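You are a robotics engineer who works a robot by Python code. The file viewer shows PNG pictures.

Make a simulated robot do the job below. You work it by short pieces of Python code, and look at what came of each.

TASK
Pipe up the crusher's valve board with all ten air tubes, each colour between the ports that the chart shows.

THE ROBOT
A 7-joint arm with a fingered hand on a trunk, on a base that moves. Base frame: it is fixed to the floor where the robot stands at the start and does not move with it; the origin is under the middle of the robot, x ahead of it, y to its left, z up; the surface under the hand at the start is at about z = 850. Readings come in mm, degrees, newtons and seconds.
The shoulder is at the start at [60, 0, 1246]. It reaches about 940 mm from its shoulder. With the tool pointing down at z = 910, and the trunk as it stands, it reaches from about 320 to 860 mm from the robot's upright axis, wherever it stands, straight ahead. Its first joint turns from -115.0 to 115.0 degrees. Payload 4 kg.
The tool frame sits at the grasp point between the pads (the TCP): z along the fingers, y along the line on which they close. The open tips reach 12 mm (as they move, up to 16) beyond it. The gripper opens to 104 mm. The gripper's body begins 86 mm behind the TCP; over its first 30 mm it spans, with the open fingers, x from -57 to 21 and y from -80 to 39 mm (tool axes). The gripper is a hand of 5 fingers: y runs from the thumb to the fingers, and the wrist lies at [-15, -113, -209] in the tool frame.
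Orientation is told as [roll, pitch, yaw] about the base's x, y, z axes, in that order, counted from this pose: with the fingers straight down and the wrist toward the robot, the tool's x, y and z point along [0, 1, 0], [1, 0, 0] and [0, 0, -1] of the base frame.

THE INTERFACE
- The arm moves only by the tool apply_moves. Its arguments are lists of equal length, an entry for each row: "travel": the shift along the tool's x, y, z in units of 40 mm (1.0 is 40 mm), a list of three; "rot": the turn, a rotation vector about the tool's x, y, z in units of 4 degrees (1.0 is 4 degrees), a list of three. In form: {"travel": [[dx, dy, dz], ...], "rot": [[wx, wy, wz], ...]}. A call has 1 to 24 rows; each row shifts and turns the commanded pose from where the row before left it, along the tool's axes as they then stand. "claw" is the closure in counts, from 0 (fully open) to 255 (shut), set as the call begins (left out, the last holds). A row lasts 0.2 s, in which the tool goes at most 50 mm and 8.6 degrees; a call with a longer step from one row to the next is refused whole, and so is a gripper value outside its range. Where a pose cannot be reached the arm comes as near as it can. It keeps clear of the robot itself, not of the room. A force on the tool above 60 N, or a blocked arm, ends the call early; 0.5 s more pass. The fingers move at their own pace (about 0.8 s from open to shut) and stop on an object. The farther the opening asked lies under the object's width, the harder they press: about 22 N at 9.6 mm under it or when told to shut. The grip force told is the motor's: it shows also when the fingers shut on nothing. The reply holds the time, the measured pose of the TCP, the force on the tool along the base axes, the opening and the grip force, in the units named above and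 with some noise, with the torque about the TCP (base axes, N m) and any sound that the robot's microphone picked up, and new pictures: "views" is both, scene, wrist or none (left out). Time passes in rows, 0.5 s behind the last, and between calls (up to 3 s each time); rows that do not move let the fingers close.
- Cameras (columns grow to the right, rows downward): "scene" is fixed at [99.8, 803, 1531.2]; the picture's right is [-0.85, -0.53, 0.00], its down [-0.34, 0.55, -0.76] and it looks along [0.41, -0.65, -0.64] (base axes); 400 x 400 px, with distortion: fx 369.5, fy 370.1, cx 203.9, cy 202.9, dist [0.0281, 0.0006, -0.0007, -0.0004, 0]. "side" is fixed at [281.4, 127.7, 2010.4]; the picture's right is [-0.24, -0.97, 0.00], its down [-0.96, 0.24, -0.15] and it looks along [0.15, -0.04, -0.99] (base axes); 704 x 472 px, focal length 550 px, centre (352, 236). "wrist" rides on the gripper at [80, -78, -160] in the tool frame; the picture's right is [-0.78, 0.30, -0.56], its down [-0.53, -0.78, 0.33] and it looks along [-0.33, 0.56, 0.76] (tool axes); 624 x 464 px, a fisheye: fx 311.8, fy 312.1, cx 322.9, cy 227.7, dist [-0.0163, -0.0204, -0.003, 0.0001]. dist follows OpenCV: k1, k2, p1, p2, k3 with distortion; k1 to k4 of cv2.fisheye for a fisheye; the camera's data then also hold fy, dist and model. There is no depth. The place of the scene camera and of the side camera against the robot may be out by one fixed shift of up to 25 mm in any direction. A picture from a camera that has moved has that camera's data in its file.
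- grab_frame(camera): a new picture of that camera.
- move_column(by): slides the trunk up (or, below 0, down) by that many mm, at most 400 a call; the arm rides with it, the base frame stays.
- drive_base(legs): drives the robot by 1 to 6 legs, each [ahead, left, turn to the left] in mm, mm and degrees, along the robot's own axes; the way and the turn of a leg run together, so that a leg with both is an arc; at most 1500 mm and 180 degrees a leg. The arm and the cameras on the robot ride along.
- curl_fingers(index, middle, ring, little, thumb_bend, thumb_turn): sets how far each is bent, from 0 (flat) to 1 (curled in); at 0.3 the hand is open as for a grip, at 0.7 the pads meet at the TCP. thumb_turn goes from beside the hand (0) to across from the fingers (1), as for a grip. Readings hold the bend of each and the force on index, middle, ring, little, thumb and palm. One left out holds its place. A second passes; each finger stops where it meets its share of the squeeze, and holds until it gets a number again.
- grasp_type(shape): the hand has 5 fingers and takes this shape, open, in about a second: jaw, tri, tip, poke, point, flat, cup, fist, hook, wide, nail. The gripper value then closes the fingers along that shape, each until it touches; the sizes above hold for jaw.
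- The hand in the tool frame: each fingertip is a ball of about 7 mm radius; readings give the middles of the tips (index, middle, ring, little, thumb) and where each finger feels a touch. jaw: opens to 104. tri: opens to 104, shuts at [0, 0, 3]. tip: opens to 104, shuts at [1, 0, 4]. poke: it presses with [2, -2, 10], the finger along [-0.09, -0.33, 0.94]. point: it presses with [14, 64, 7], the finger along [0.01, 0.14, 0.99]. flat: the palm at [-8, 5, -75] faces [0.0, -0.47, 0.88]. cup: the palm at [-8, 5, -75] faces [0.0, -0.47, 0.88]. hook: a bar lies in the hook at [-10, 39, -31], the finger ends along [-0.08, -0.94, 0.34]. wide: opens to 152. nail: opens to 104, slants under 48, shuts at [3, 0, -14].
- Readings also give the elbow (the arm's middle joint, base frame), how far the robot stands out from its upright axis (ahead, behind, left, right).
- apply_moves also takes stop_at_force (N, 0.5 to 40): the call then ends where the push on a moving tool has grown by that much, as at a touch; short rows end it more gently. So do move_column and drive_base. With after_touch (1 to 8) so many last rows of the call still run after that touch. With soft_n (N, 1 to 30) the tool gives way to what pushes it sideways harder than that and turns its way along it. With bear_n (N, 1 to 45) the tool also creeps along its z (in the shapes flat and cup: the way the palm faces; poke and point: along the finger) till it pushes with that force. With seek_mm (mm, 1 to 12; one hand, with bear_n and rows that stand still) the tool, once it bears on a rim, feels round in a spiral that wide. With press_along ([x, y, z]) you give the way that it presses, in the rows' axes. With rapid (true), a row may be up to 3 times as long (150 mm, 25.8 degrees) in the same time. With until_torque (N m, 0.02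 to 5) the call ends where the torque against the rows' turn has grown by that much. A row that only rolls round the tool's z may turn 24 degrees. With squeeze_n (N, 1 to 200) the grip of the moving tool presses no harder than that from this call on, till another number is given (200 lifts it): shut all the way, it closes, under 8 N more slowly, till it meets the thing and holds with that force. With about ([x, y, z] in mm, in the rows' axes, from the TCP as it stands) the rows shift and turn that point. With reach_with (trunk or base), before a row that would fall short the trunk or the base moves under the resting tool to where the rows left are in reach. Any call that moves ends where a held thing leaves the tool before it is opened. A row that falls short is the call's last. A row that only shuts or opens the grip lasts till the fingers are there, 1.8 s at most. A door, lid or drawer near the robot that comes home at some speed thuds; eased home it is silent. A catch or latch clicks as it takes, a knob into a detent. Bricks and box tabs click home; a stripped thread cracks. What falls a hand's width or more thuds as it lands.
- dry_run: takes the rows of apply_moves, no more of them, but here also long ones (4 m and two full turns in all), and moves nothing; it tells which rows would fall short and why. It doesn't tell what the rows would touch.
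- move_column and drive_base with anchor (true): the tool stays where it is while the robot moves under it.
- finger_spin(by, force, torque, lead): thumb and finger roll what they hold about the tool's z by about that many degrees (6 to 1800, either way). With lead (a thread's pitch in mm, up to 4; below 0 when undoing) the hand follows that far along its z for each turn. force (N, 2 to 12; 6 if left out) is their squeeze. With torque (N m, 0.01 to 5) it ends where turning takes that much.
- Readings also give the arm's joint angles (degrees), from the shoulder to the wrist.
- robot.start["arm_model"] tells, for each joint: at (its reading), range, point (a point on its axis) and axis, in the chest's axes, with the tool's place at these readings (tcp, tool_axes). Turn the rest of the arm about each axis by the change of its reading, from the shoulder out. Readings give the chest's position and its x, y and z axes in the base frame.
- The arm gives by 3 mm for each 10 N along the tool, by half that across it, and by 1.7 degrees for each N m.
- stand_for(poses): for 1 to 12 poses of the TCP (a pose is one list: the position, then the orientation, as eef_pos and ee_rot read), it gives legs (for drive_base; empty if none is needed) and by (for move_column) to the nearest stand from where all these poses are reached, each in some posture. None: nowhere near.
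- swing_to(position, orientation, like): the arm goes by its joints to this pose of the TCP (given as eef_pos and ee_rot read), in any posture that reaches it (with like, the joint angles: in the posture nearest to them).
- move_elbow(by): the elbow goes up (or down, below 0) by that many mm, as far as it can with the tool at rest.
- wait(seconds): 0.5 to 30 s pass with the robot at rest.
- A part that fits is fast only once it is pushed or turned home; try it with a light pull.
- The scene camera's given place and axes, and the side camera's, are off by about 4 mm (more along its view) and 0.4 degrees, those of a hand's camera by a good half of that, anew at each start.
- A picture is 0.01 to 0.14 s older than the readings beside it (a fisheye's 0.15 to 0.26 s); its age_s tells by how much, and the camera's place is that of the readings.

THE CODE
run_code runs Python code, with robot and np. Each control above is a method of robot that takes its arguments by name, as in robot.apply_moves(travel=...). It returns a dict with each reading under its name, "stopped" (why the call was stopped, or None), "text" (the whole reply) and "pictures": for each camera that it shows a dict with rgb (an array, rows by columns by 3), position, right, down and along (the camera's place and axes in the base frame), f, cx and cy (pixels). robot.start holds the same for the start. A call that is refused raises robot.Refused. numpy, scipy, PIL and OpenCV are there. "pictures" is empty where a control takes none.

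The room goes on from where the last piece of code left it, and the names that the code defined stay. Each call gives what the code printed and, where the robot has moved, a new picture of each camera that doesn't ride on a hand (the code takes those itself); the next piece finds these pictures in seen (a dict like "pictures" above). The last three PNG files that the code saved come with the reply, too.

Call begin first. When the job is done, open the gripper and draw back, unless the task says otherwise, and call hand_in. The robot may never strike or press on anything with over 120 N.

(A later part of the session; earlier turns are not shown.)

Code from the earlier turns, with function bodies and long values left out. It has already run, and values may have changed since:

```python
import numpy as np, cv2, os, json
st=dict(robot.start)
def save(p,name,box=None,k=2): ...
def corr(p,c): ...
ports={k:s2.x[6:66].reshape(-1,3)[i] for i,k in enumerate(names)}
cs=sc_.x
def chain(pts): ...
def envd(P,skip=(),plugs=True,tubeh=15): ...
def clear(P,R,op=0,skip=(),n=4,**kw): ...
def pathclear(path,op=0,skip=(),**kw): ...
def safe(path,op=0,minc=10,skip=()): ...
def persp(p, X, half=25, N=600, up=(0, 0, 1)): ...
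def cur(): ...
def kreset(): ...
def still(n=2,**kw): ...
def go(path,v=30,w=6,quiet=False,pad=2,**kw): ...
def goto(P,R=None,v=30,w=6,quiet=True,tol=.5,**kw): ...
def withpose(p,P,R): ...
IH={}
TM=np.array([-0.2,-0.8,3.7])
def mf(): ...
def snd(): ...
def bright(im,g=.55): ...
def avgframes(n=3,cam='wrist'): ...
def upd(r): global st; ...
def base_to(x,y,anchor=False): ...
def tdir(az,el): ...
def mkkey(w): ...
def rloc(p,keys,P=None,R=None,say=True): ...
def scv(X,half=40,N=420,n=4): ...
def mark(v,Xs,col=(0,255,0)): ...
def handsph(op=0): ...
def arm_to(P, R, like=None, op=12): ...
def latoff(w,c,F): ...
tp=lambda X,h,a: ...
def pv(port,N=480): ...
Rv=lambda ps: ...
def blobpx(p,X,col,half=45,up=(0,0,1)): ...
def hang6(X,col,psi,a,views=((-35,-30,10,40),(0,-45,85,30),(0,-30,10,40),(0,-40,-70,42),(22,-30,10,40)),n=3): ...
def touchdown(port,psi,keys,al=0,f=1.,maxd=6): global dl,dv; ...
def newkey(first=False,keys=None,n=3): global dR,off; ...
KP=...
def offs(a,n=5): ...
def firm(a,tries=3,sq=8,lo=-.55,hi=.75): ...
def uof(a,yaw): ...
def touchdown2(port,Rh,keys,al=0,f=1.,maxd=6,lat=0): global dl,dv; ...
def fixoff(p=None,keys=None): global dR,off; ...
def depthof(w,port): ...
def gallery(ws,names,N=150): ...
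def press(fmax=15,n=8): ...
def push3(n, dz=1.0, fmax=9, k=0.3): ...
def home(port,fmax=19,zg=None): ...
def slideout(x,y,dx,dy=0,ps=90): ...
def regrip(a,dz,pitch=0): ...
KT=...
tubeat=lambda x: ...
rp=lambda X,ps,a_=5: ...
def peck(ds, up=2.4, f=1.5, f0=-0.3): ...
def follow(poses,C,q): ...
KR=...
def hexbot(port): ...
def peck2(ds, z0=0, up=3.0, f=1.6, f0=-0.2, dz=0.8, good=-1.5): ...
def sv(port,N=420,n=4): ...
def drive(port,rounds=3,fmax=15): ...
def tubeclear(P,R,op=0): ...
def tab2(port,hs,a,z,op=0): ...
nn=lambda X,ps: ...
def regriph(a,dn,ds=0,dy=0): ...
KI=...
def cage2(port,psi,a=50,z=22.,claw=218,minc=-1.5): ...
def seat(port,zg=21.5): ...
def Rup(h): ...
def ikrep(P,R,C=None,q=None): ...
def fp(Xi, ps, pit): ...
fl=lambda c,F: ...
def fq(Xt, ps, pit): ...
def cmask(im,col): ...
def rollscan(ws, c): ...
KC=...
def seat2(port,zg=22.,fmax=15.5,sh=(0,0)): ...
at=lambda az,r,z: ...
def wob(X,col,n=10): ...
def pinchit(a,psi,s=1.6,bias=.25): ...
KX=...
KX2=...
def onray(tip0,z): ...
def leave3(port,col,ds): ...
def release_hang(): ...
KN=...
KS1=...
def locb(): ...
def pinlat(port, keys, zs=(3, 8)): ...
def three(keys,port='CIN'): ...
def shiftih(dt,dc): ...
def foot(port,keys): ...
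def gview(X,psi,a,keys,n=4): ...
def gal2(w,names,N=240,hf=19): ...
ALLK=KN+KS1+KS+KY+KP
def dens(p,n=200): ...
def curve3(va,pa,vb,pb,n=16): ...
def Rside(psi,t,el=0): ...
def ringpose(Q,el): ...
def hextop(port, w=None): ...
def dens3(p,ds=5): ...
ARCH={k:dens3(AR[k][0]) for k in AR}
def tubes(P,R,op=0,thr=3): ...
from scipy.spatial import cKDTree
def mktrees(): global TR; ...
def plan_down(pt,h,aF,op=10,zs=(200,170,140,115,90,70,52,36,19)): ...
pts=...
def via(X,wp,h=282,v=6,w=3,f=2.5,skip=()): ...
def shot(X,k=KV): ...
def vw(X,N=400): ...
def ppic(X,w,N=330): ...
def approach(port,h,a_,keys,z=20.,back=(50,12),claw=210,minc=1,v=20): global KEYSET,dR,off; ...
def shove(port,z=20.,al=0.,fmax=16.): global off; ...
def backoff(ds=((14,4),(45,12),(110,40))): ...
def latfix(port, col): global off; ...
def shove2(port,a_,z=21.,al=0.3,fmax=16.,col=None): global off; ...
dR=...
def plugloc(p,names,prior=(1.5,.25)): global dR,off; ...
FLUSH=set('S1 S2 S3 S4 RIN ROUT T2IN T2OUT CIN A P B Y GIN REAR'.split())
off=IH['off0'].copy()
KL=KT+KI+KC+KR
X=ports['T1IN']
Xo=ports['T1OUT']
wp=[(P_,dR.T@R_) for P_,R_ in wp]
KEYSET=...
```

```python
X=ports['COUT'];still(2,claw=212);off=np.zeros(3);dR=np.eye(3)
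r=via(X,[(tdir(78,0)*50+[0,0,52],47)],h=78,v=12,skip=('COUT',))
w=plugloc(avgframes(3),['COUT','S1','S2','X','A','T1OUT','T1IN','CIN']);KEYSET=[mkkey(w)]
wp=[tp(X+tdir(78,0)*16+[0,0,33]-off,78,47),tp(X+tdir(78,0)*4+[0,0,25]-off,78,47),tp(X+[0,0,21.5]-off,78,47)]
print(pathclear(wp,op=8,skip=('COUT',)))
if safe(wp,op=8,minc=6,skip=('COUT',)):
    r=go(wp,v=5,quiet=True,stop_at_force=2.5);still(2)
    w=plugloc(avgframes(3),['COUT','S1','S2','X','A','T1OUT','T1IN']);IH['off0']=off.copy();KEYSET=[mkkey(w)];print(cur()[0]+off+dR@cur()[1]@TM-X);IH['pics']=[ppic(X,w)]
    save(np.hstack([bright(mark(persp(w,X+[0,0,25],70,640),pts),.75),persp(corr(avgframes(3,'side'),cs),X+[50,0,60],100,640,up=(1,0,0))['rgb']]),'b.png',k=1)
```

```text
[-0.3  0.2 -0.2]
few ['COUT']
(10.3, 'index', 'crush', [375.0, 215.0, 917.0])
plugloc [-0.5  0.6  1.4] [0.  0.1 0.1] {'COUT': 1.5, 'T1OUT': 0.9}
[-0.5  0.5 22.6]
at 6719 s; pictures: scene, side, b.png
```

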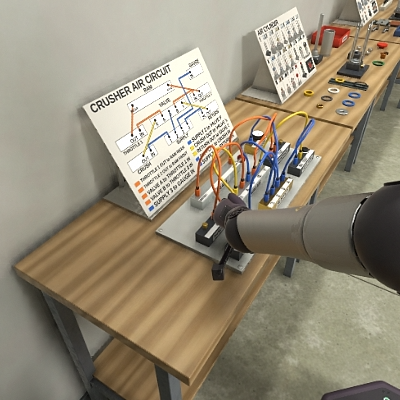

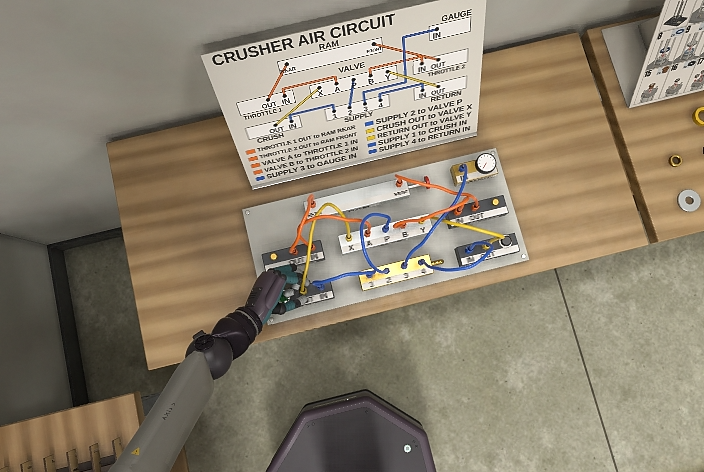

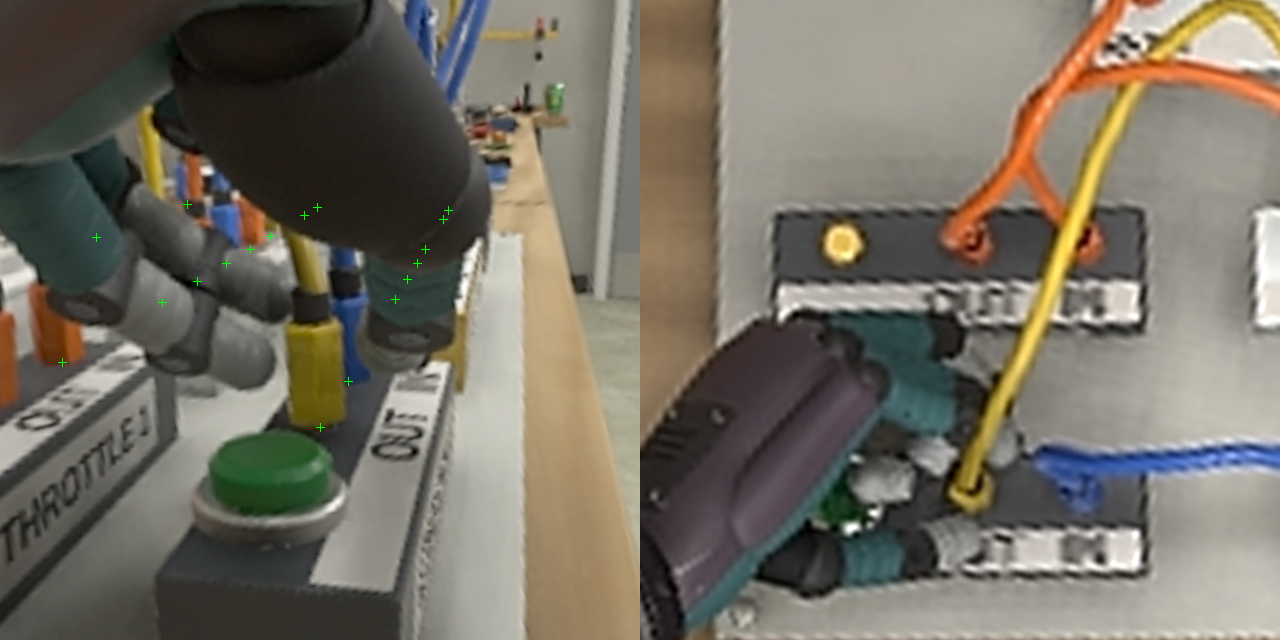

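```python
ok=shove2('COUT',47,21.3,al=0.);print(ok)
if ok:
    FLUSH.add('COUT');still(2,claw=210)
    via(X,[(tdir(78,0)*4+[0,0,27],47),(tdir(78,0)*16+[0,0,37],47),(tdir(78,0)*50+[0,0,58],47),(tdir(90,0)*100+[-20,0,100],47)],h=78,v=8,f=3.5,skip=('COUT',))
```

```text
bend [0.66, 0.69, 0.67] ff [2.5, 1.3, 2.5] tips [[9.3, 11.9, 4.1], [-9.2, 8.8, 4.0], [-0.5, -12.5, 3.2]] ['touch: [[8.5, 7.1, 5.4], [-3.8, 6.2, 2.3], -, -, [-0.1, -5.0, 3.0]]'] F [0.0, -1.1, 0.0]
offs [ 1.8 -4.6 -0.4] mean -0.92 [2.5 1.3 2.6] [11.9, 8.8, -12.5]
bend [0.66, 0.7, 0.68] ff [7.4, 3.2, 10.3] tips [[8.7, 10.8, 3.9], [-9.2, 8.7, 3.4], [0.0, -9.5, 2.9]] ['touch: [[8.6, 7.3, 4.7], [-7.0, 4.5, 0.7], -, -, [-0.2, -5.2, 2.6]]'] F [0.9, -1.2, -0.2]
1.3 [ 1.1 -0.2  1.7] [10.5, 5.5, 13.6]  | 2.6 [ 1.1 -0.5  4.9] [10.2, 6.9, 14.9]  | 3.9 [ 2.1 -0.2  8.1] [10.5, 9.2, 15.7]  | 5.2 [ 1.6 -0.7 10.8] [10.0, 10.0, 16.1]  | 6.5 [ 1.6 -1.2 11.2] [11.0, 9.3, 16.5]  | 7.8 [ 0.9 -0.2 11.9] [10.5, 7.3, 16.1]  | 9.1 [ 1.1  0.  12.7] [11.4, 7.3, 16.5]  | 10.4 [ 0.2 -0.1 15.6] [11.5, 8.2, 17.9]  | 
bend [0.69, 0.7, 0.68] ff [11.5, 8.2, 17.9] tips [[9.8, 8.9, 2.8], [-8.9, 7.8, 2.9], [-0.6, -10.6, 2.9]] ['touch: [[8.0, 5.3, 4.3], [-5.1, 4.3, 2.4], -, -, [0.4, -6.3, 2.3]]'] F [-0.1, 0.5, 16.1]
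unloaded [1.7 0.2 0.4]
rloc [-0.8  0.1  1.4] [-0.3, -0.04, 0.09] n 186 near 25 med px 0.07
True
[-0.1 -0.  -0.4]
at 6744 s; pictures: scene, side, a.png
```

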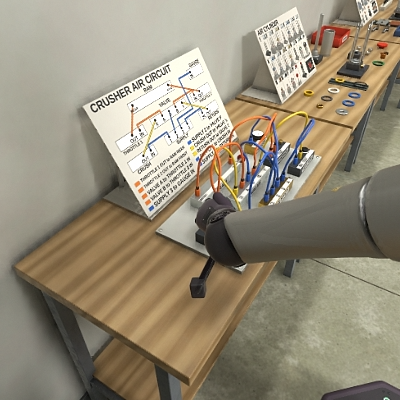

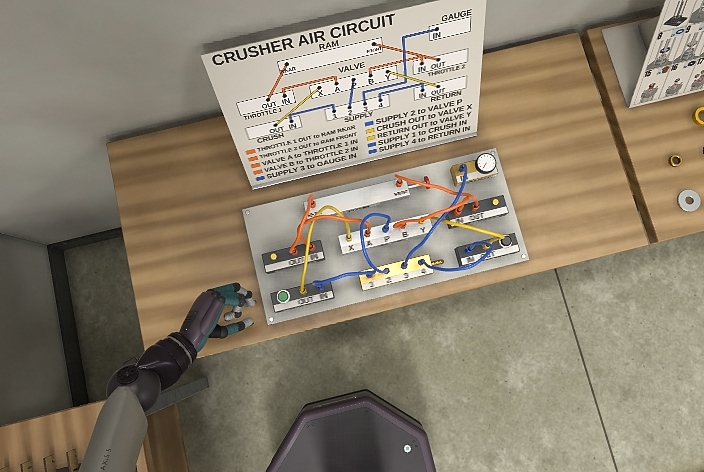

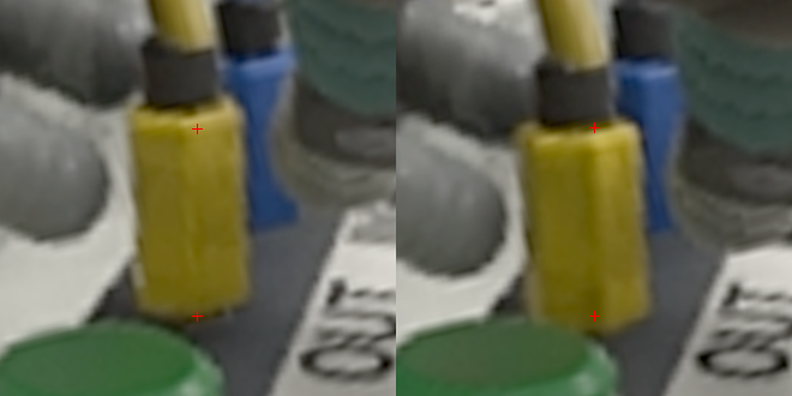

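```python
path=[tp(np.array([300,320,1060.]),110,47),tp(np.array([230,260,1100.]),150,50)]
if safe(path,op=10): go(path,v=30,quiet=True)
base_to(-210,160);print(arm_to(*rp([240,135,1090],75,70),like=[45,55,10,125,-80,-70,-85]))
still(3);p=avgframes(3);P,R=rloc(p,KN+KS1+KP);wF=withpose(p,P,R)
b=corr(avgframes(6,'side'),cs);C0=np.array([430,125,985.]);vb=persp(b,C0,130,700,up=(1,0,0));vf=persp(wF,C0,130,700)
save(np.hstack([bright(vf['rgb'],.9),vb['rgb']]),'a.png',k=1)
```

```text
base [-206.1, 158.5, 0.1] [215.6, 176.2, 1101.2]
q [48.0, 35.0, 22.0, 148.0, -50.0, -65.0, -87.0]
True
rloc [ 0.4  0.8 -0.9] [0.21, 0.08, -0.07] n 553 near 363 med px 0.12
at 6756 s; pictures: scene, side, a.png
```

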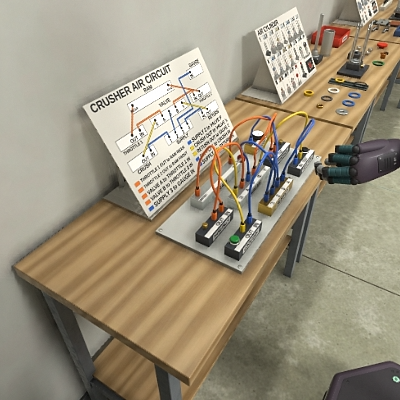

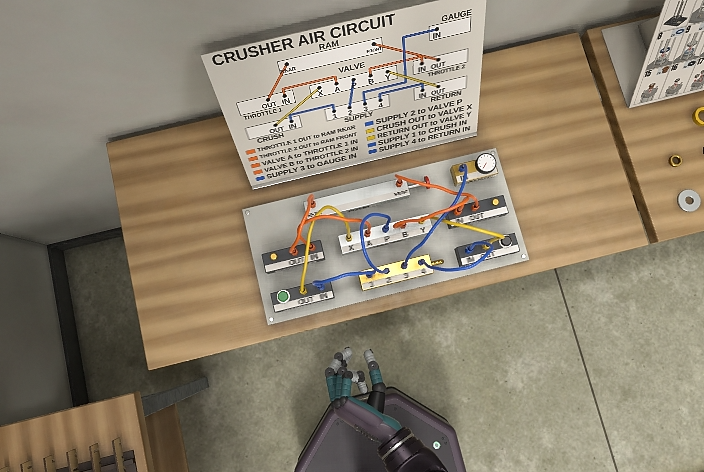

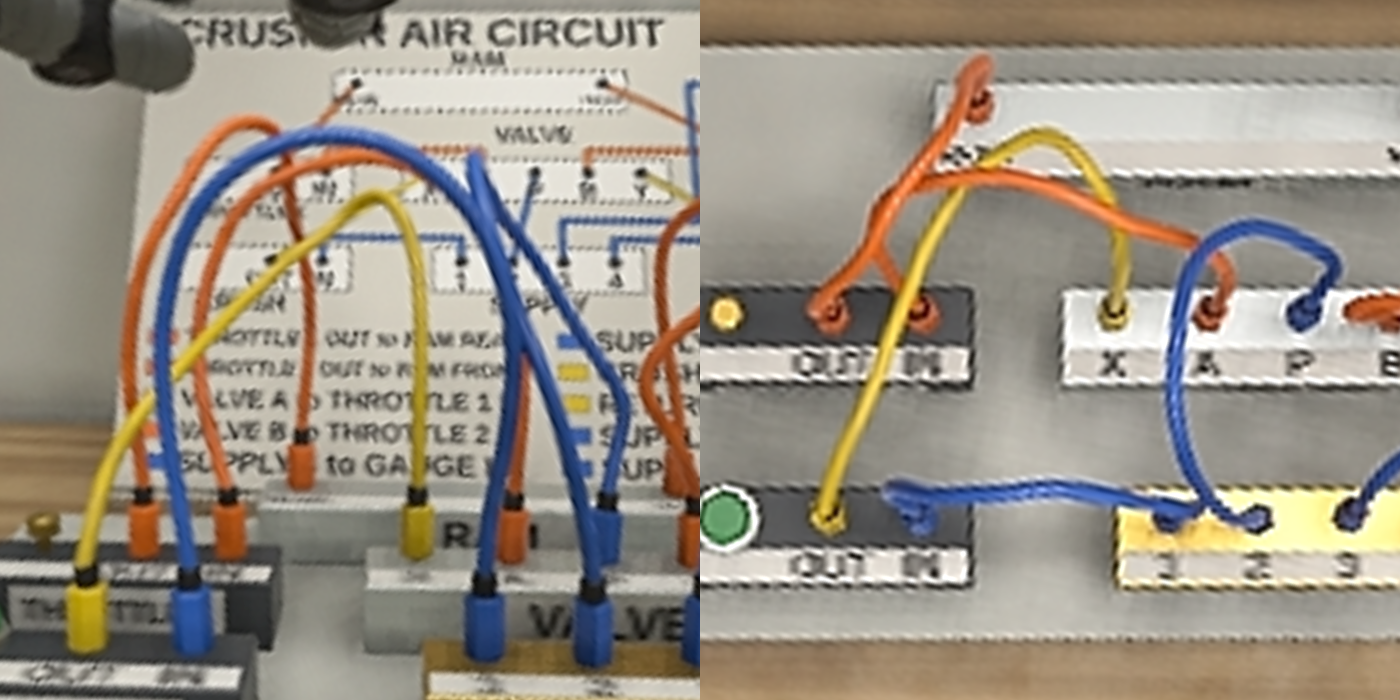

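```python
S_={'S1C':[(470,520),(500,512),(450,503),(370,488),(290,496),(230,497),(188,490),(200,508),(218,520)],
'XC':[(414,308),(422,260),(405,190),(375,150),(340,133),(290,160),(240,225),(200,320),(165,405),(132,480),(128,512)],
'S2P':[(556,518),(520,510),(488,460),(472,380),(480,290),(505,245),(555,226),(610,248),(635,270),(628,290),(607,310)],
'AT1':[(510,308),(527,275),(500,245),(440,230),(360,192),(280,177),(215,183),(180,215),(180,255),(215,300)]}
F_={'S1C':[(485,578),(505,450),(515,330),(490,240),(440,170),(340,132),(250,155),(190,220),(163,330),(170,450),(188,568)],
'XC':[(418,490),(423,400),(418,290),(400,215),(380,195),(330,230),(250,295),(190,360),(130,430),(100,490),(87,568)],
'S2P':[(593,578),(575,480),(540,370),(500,270),(478,190),(475,157),(510,225),(570,310),(620,395),(618,450),(608,495)],
'AT1':[(515,495),(522,380),(505,280),(460,200),(400,162),(330,157),(260,185),(210,260),(200,360),(228,488)]}
for k in S_:
    c1=curve3(vb,np.array(S_[k],float),vf,np.array(F_[k],float),16);print(k,c1.round().astype(int).tolist());ARCH[k]=dens3(c1)
def handsph2(op):
    S,lab=handsph(op);ex=[]
    for x in (-1,-19,-36): ex+=chain([((x,22,-92),14),((x*.6-6,-55,-125),16)])
    return np.vstack([S,np.array(ex)])
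TRX={k:cKDTree(ARCH[k]) for k in ('S1C','XC','S2P','AT1','T1R')}
X=ports['X'];S=handsph2(6);lev=[];xs=(320,345,370,392,412,430,444,456)
import itertools
for x in xs:
    c=[]
    fin=x==456
    for y,z,h,a_ in itertools.product((99,) if fin else np.arange(95,151,7) if x<440 else (99,104,109),(913,) if fin else (915,925,935,950) if x<440 else (915,922),(140,148,156,164,172),(52,58,64,70)):
        P,R=tp(np.array([x,y,z],float),h,a_);W=P+S[:,:3]@R.T;cost=0
        for k,t in TRX.items(): cost+=max(0,3-(t.query(W)[0]-S[:,3]-3.2).min())**1.5
        if cost<150: cost+=15*max(0,4-min((d-S[:,3]).min() for k,d in envd(W,('X',)).items()));c.append((y,z,h,a_,cost))
    lev.append(np.array(c,float))
D=lev[0][:,4];B=[]
for l0,l1 in zip(lev[:-1],lev[1:]):
    M=D[:,None]+(((l0[:,None,:4]-l1[None,:,:4])*[1,1,1.5,1.5])**2).sum(2)*.04;B.append(M.argmin(0));D=M.min(0)+l1[:,4]
i=D.argmin();out=[]
for k in range(len(xs)-1,-1,-1):
    out.append((xs[k],)+tuple(lev[k][i]));i=B[k-1][i] if k else 0
PX=out[::-1]
for x,y,z,h,a_,c in PX:
    P,R=tp(np.array([x,y,z],float),h,a_);print(x,y,z,h,a_,round(c),tubes(P,R,6,3),clear(P,R,op=6,n=1,skip=('X',)))
```

```text
S1C [[372, 78, 921], [370, 74, 952], [369, 72, 985], [368, 74, 1014], [367, 84, 1039], [368, 96, 1054], [370, 108, 1059], [371, 119, 1062], [370, 132, 1063], [369, 142, 1061], [369, 156, 1054], [370, 168, 1042], [374, 178, 1018], [373, 182, 989], [372, 180, 957], [371, 176, 923]]
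XC [[455, 99, 921], [468, 97, 940], [467, 97, 969], [464, 99, 997], [478, 104, 1019], [492, 114, 1036], [503, 128, 1028], [496, 146, 1015], [482, 159, 1004], [465, 170, 996], [448, 178, 987], [431, 185, 981], [413, 193, 972], [396, 202, 959], [384, 209, 941], [375, 211, 921]]
S2P [[372, 43, 922], [371, 48, 945], [370, 54, 968], [370, 62, 989], [377, 69, 1008], [386, 76, 1028], [399, 80, 1042], [413, 82, 1054], [429, 81, 1054], [444, 79, 1054], [460, 69, 1038], [470, 53, 1014], [471, 38, 993], [469, 23, 969], [459, 18, 951], [455, 22, 921]]
AT1 [[456, 60, 920], [461, 58, 942], [461, 58, 972], [460, 64, 1000], [464, 76, 1025], [464, 90, 1042], [468, 104, 1050], [475, 118, 1053], [478, 134, 1054], [482, 148, 1049], [482, 164, 1042], [481, 178, 1022], [480, 187, 995], [469, 189, 973], [462, 183, 949], [459, 177, 920]]
320 109.0 935.0 156.0 58.0 0 {} [(44.6, 'index', 'supply')]
345 109.0 935.0 156.0 58.0 0 {} [(27.1, 'thumb', 'P_S1')]
370 109.0 935.0 156.0 58.0 0 {} [(8.1, 'thumb', 'P_S1')]
392 109.0 935.0 156.0 58.0 0 {} [(4.5, 'thumb', 'P_S1')]
412 109.0 935.0 156.0 58.0 0 {'S1C': (2, 'ind', 959)} [(7.9, 'thumb', 'P_S1')]
430 102.0 935.0 156.0 58.0 0 {'S1C': (3, 'thu', 960)} [(10.2, 'thumb', 'P_S1')]
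444 104.0 922.0 156.0 58.0 0 {} [(6.4, 'thumb', 'P_S1')]
456 99.0 913.0 156.0 58.0 0 {} [(5.6, 'thumb', 'P_S1')]
at 6756 s; pictures: none, as the robot has not moved
```

```python
KEYSET=KX+KX2+KS1+KN;still(2,claw=214)
path=[tp(np.array([260,115,980.]),156,58),tp(np.array([320,109,935.]),156,58)]
if safe(path,op=6):
    go(path,v=25,quiet=True);still(2);off=np.zeros(3);dR=np.eye(3);w=fixoff(avgframes(3))
    wp=[tp(np.array([x,y,z],float)-off,h,a_) for x,y,z,h,a_,c in PX[1:]];wp=[(P_,dR.T@R_) for P_,R_ in wp]
    if safe(wp,op=6,minc=1,skip=('X',)):
        r=go(wp,v=6,quiet=True,stop_at_force=2.5);still(2);w=fixoff(avgframes(3));KEYSET=KEYSET+[mkkey(w)];print(mf(),cur()[0]+off+dR@cur()[1]@TM-X);IH['pics']=[ppic(X,w)];IH['off0']=off.copy()
        save(np.hstack([bright(mark(persp(w,X+[0,0,35],70,640),pts),.75),scv(X+[-40,20,60],120,640,n=3)['rgb']]),'b.png',k=1)
        if not r['stopped']: print(shove2('X',58,21.,al=.2))
```

```text
rloc [0.9 1.4 0.4] [0.28, -0.02, 0.2] n 589 near 563 med px 0.11
rloc [-0.3  0.9 -0.4] [0.41, -0.06, 0.29] n 503 near 437 med px 0.21
[-0.3  0.2  0. ] [-0.8  0.6 18.9]
bend [0.66, 0.68, 0.69] ff [3.4, 1.5, 5.3] tips [[9.4, 11.1, 4.9], [-7.6, 9.1, 3.6], [-0.1, -11.2, 3.6]] ['touch: [[8.0, 5.7, 6.0], [-7.4, 3.8, 1.9], -, -, [1.6, -6.9, 2.7]]'] F [-1.5, -0.9, -0.3]
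offs [ 2.  -1.6 -1.5] mean -0.64 [3.4 1.6 5.2] [11.1, 9.1, -11.2]
bend [0.66, 0.69, 0.7] ff [9.7, 5.4, 14.6] tips [[9.4, 10.0, 5.1], [-9.3, 8.1, 4.2], [-1.2, -11.0, 4.2]] ['touch: [[7.7, 6.1, 6.0], [-8.3, 4.9, 0.6], -, -, [0.9, -5.5, 2.3]]'] F [-2.1, 1.0, -0.3]
1.3 [-0.6  0.9  2. ] [11.6, 5.8, 16.6]  | 2.6 [-0.9  1.1  4.4] [12.3, 8.6, 16.9]  | 3.9 [-0.6  1.1  6. ] [12.2, 7.9, 16.8]  | 5.2 [-1.3  1.2  8.4] [12.3, 8.5, 17.0]  | 6.5 [-0.8  2.5 10. ] [13.1, 9.2, 16.8]  | 7.8 [-1.4  1.8 11.7] [12.5, 9.9, 17.2]  | 9.1 [-0.9  1.7 12.2] [12.0, 10.3, 17.2]  | 10.4 [-0.5  1.6 13.7] [11.7, 11.2, 17.4]  | 11.7 [-0.9  1.8 16.2] [12.4, 12.0, 17.3]  | 
bend [0.67, 0.69, 0.7] ff [12.4, 12.0, 17.3] tips [[7.8, 10.3, 3.8], [-8.8, 7.7, 3.6], [-2.5, -10.0, 3.1]] ['touch: [[7.3, 5.7, 4.8], [-5.5, 5.3, 2.4], -, -, [-1.5, -4.9, 2.8]]'] F [-1.5, 1.9, 15.2]
unloaded [-0.2  1.1  0.2]
rloc [ 0.   0.9 -0.7] [0.11, -0.02, 0.1] n 634 near 504 med px 0.19
True
at 6786 s; pictures: scene, side, b.png, a.png
```

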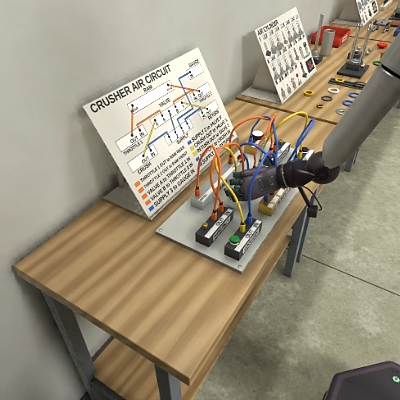

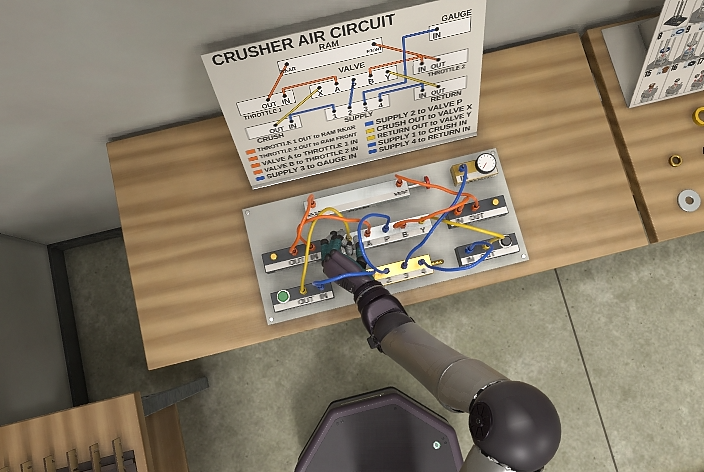

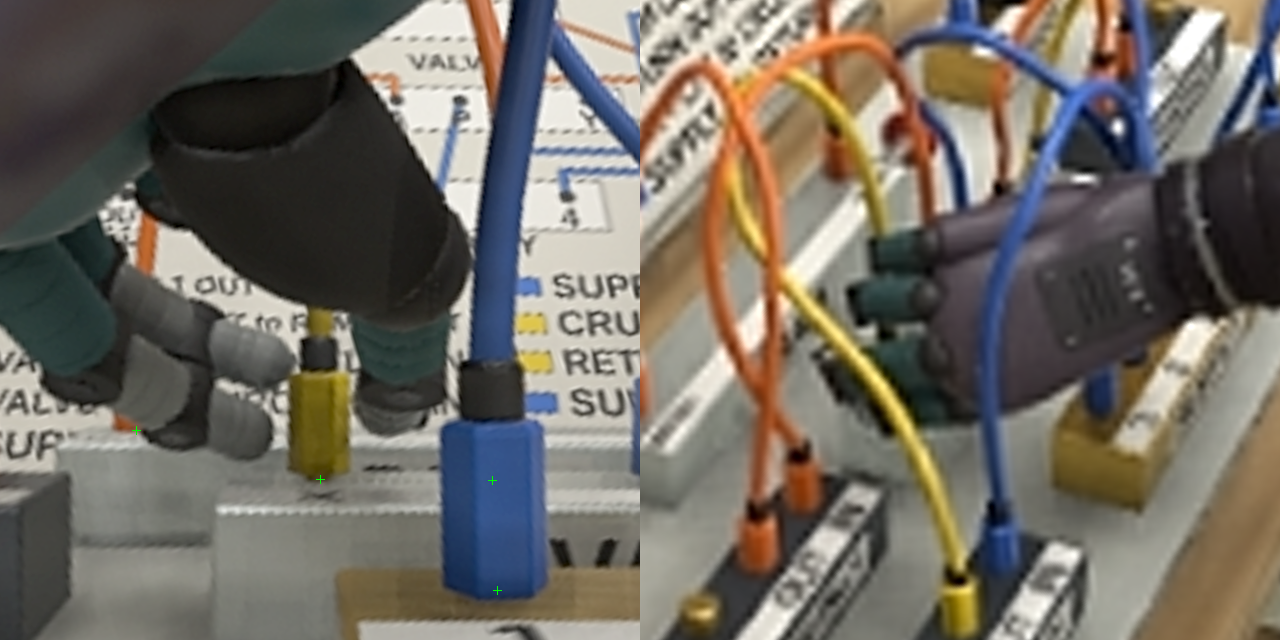

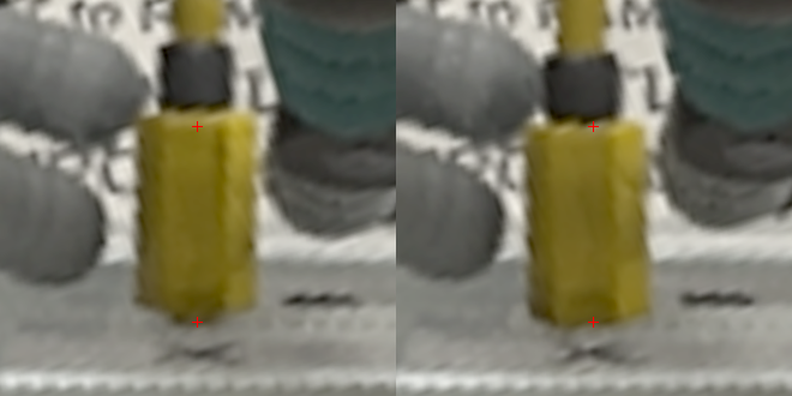

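```python
FLUSH.add('X')
wp=[tp(np.array([x,y,z],float)-off,h,a_) for x,y,z,h,a_,c in PX[::-1][1:]]+[tp(np.array([270,112,950.]),156,58)];wp=[(P_,dR.T@R_) for P_,R_ in wp]
r=go(wp,v=7,quiet=True,stop_at_force=2.5);print(r['stopped'],cur()[0])
if not r['stopped']:
    still(2,claw=205)
    w2=gview([305,150,935],75,74,KN+KS1);w3=gview([305,62,935],75,74,KN+KS1)
    base_to(-210,20)
    w4=gview([305,-40,935],80,74,ALLK);w5=gview([300,-175,935],75,74,ALLK)
    rows=[gal2(w2,['COUT','CIN','T1OUT','T1IN','REAR','X']),gal2(w3,['S1','S2','S3','A','P','B']),gal2(w4,['Y','FRONT','S4','T2IN','T2OUT','RIN']),gal2(w5,['ROUT','GIN','FRONT','B','Y','T2OUT'])]
    save(np.vstack(rows[:2]),'a.png',k=1);save(np.vstack(rows[2:]),'b.png',k=1)
```

```text
None [267.2 114.3 952.4]
rloc [0.7 0.3 0.1] [0.06, -0.05, 0.11] n 262 near 242 med px 0.11
cam [109.4 121.1 900.9]
rloc [-0.3  0.7  0.4] [0.14, -0.06, -0.3] n 263 near 240 med px 0.10
cam [108.   35.3 901. ]
base [-207.2, 22.7, -0.4] [295.8, -77.3, 936.0]
rloc [-0.2  1.1 -0.1] [0.06, 0.12, 0.27] n 760 near 595 med px 0.32
cam [111.8 -85.6 901.3]
rloc [-0.5  0.7  0. ] [0.05, -0.1, 0.2] n 533 near 453 med px 0.25
cam [ 103.  -203.9  900.3]
at 6812 s; pictures: scene, side, a.png, b.png
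```

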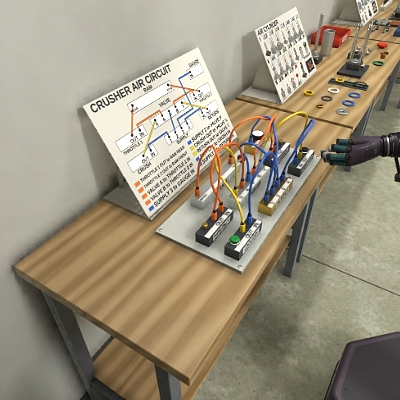

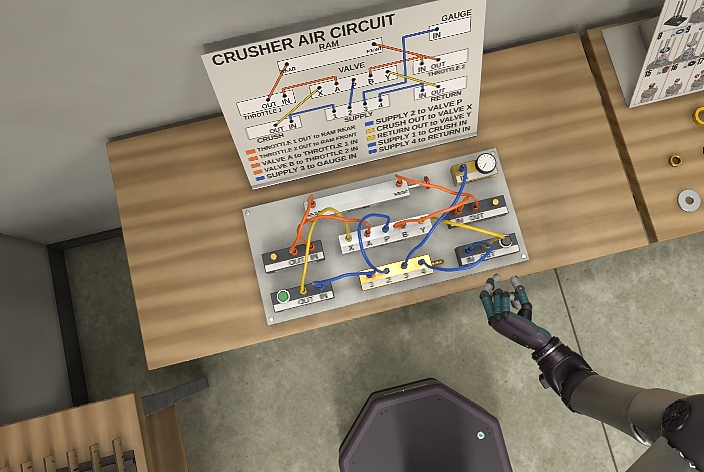

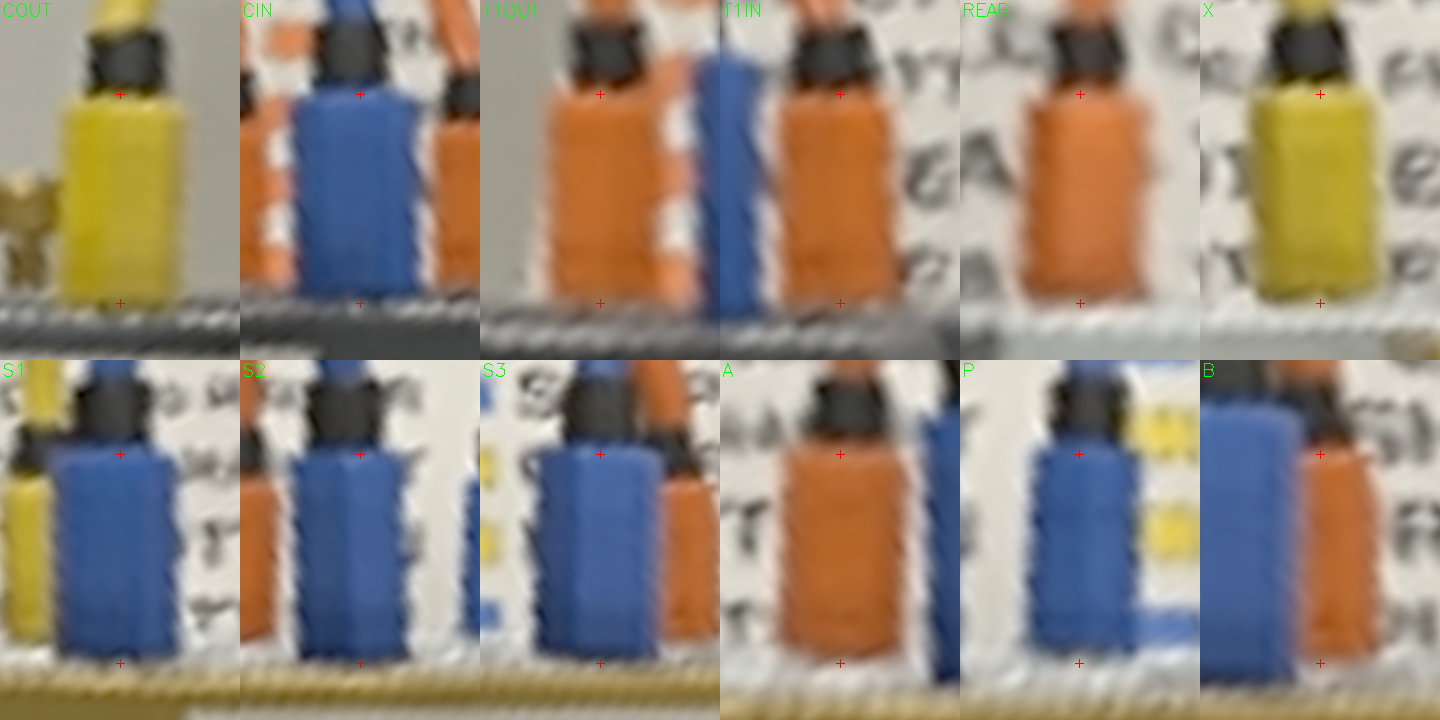

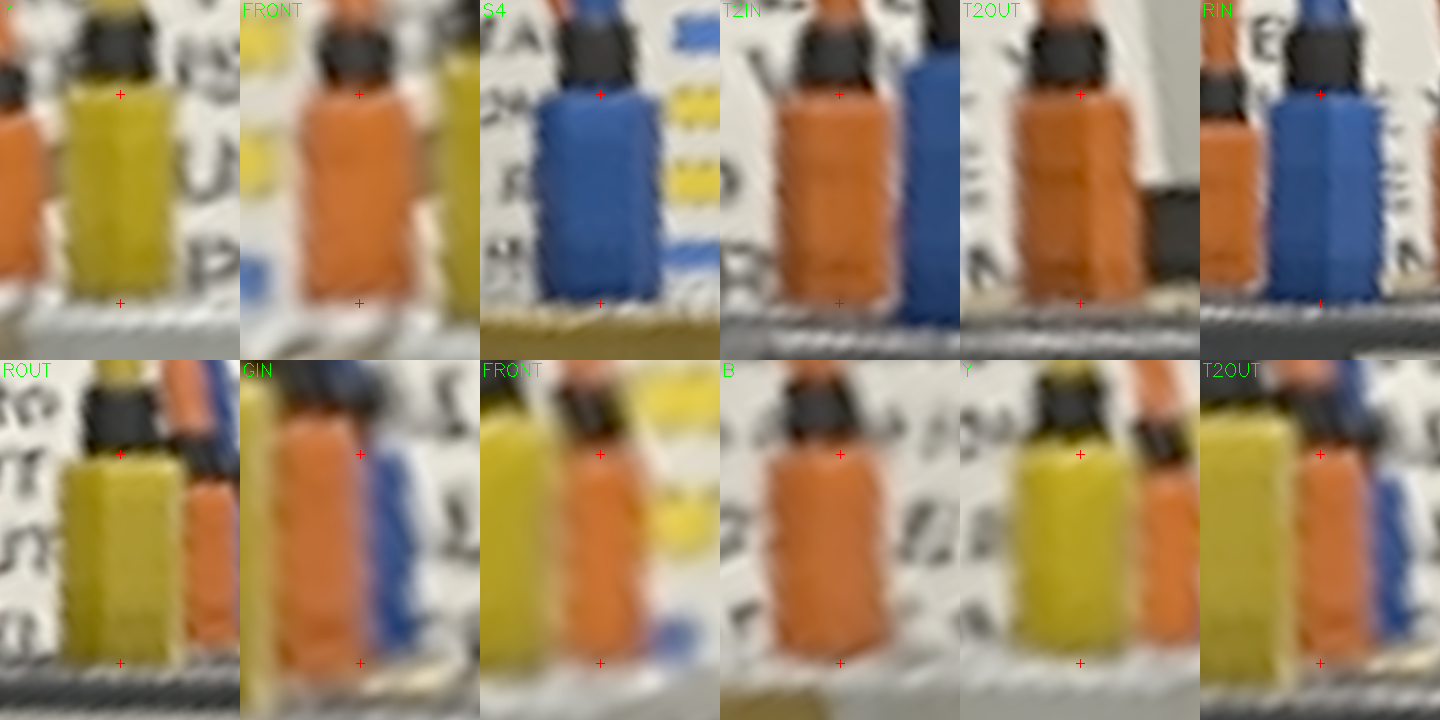

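```python
w7=gview([310,-270,935],85,72,ALLK)
g=gal2(w7,['GIN','T2OUT','T2IN','FRONT','Y','B'])
goto(*rp([215,-120,1060],80,60),v=30);still(6,claw=0)
upd(robot.wait(seconds=6));kreset()
p=avgframes(4);P,R=rloc(p,ALLK);wz=withpose(p,P,R);b=corr(avgframes(8,'side'),cs)
save(g,'a.png',k=1)
save(np.hstack([persp(b,np.array([640,25,985.]),270,760,up=(1,0,0))['rgb'],persp(b,np.array([450,25,940.]),270,760,up=(1,0,0))['rgb']]),'b.png',k=1)
print(st['gripper_width'], mf(), cur()[0])
```

```text
rloc [ 0.6  1.8 -0.5] [0.12, -0.03, 0.03] n 336 near 280 med px 0.17
cam [ 121.  -330.7  906.6]
rloc [-0.3  0.4 -0.4] [0.09, 0.11, 0.16] n 687 near 483 med px 0.26
96.2 [-0.  0. -0.] [ 212.4 -118.1 1061.4]
at 6834 s; pictures: scene, side, a.png, b.png
```

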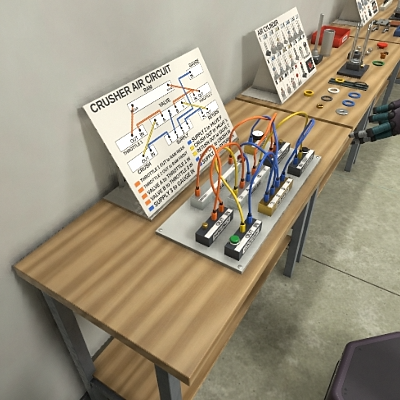

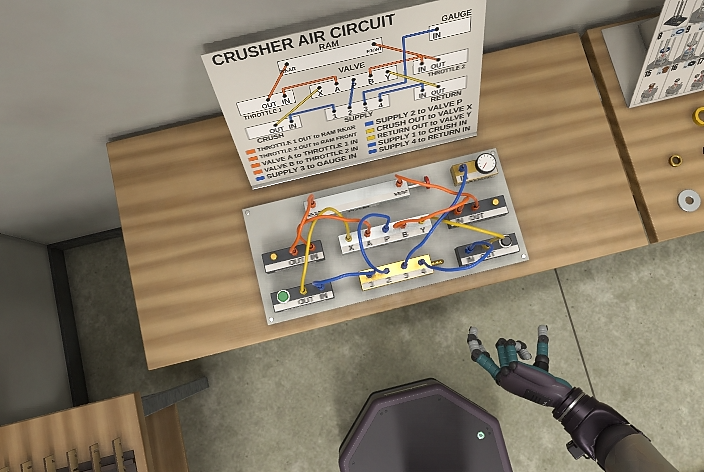

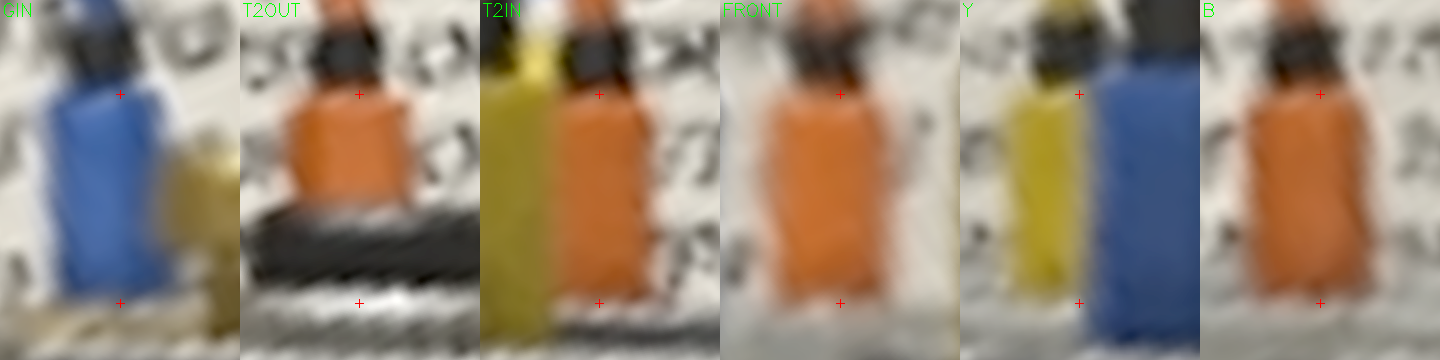

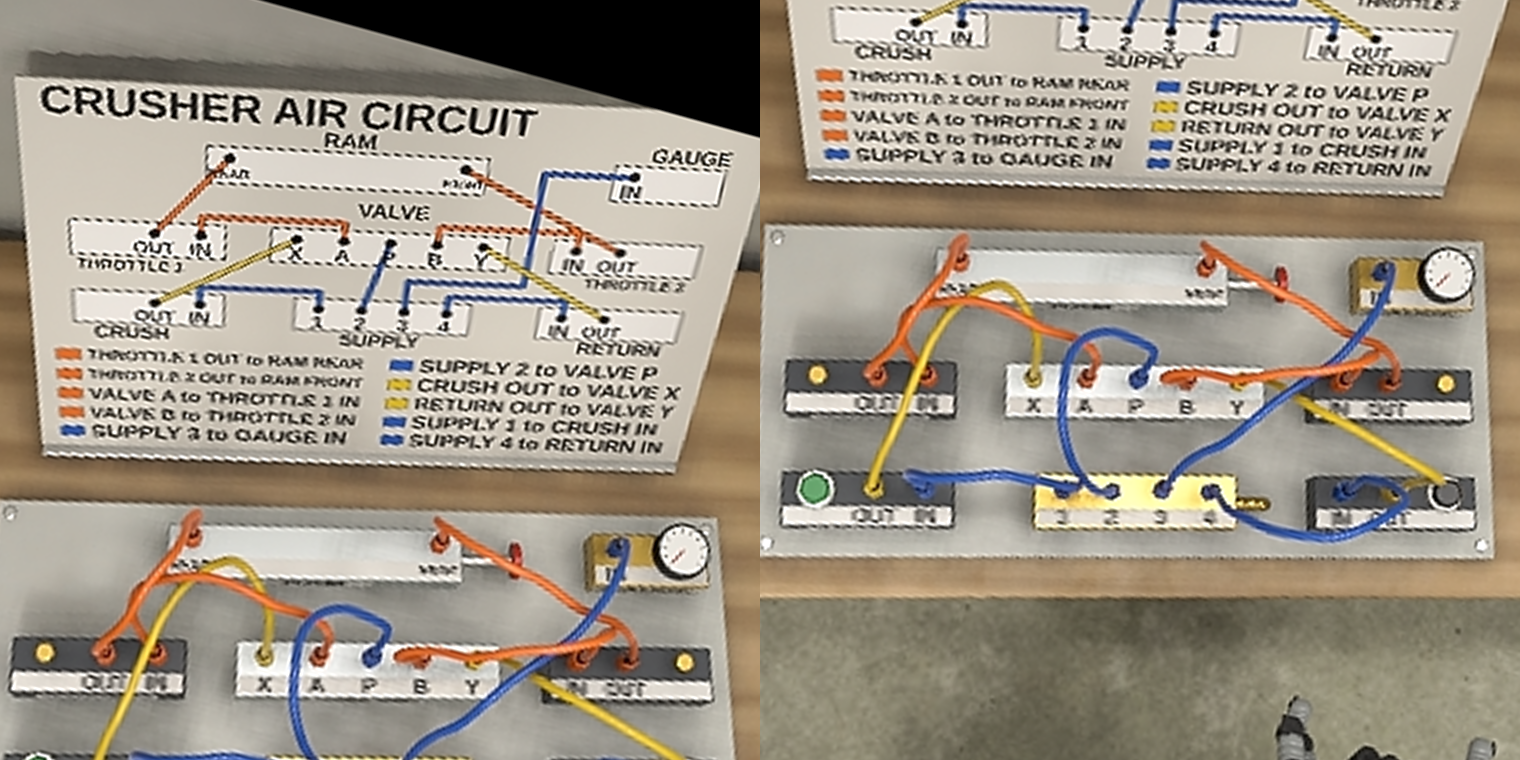

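```python
P,R=rp([140,-220,1130],80,55)
if safe([(P,R)],op=60): goto(P,R,v=30)
upd(robot.wait(seconds=3));print(st['eef_pos'],st['gripper_width'],st['contact_force'],snd())
```

```text
[137.3, -217.9, 1133.1] 96.2 [0.1, 0.5, 0.5] []
at 6843 s; pictures: scene, side
```

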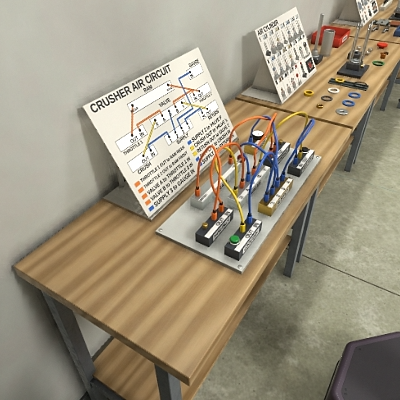

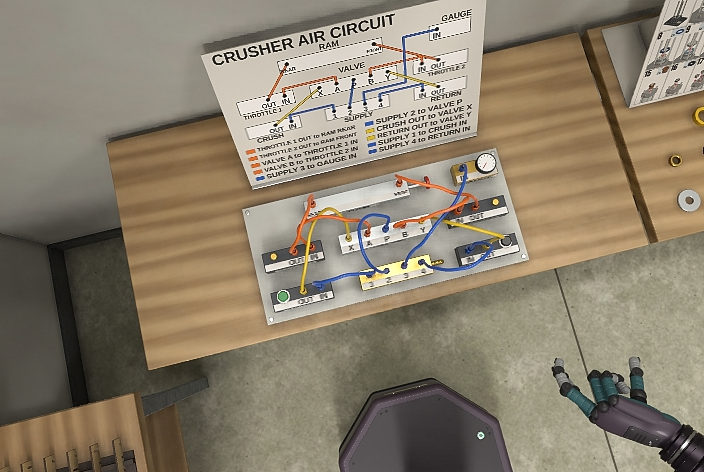

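Request:
hand_in()

```text
Handed in.
```

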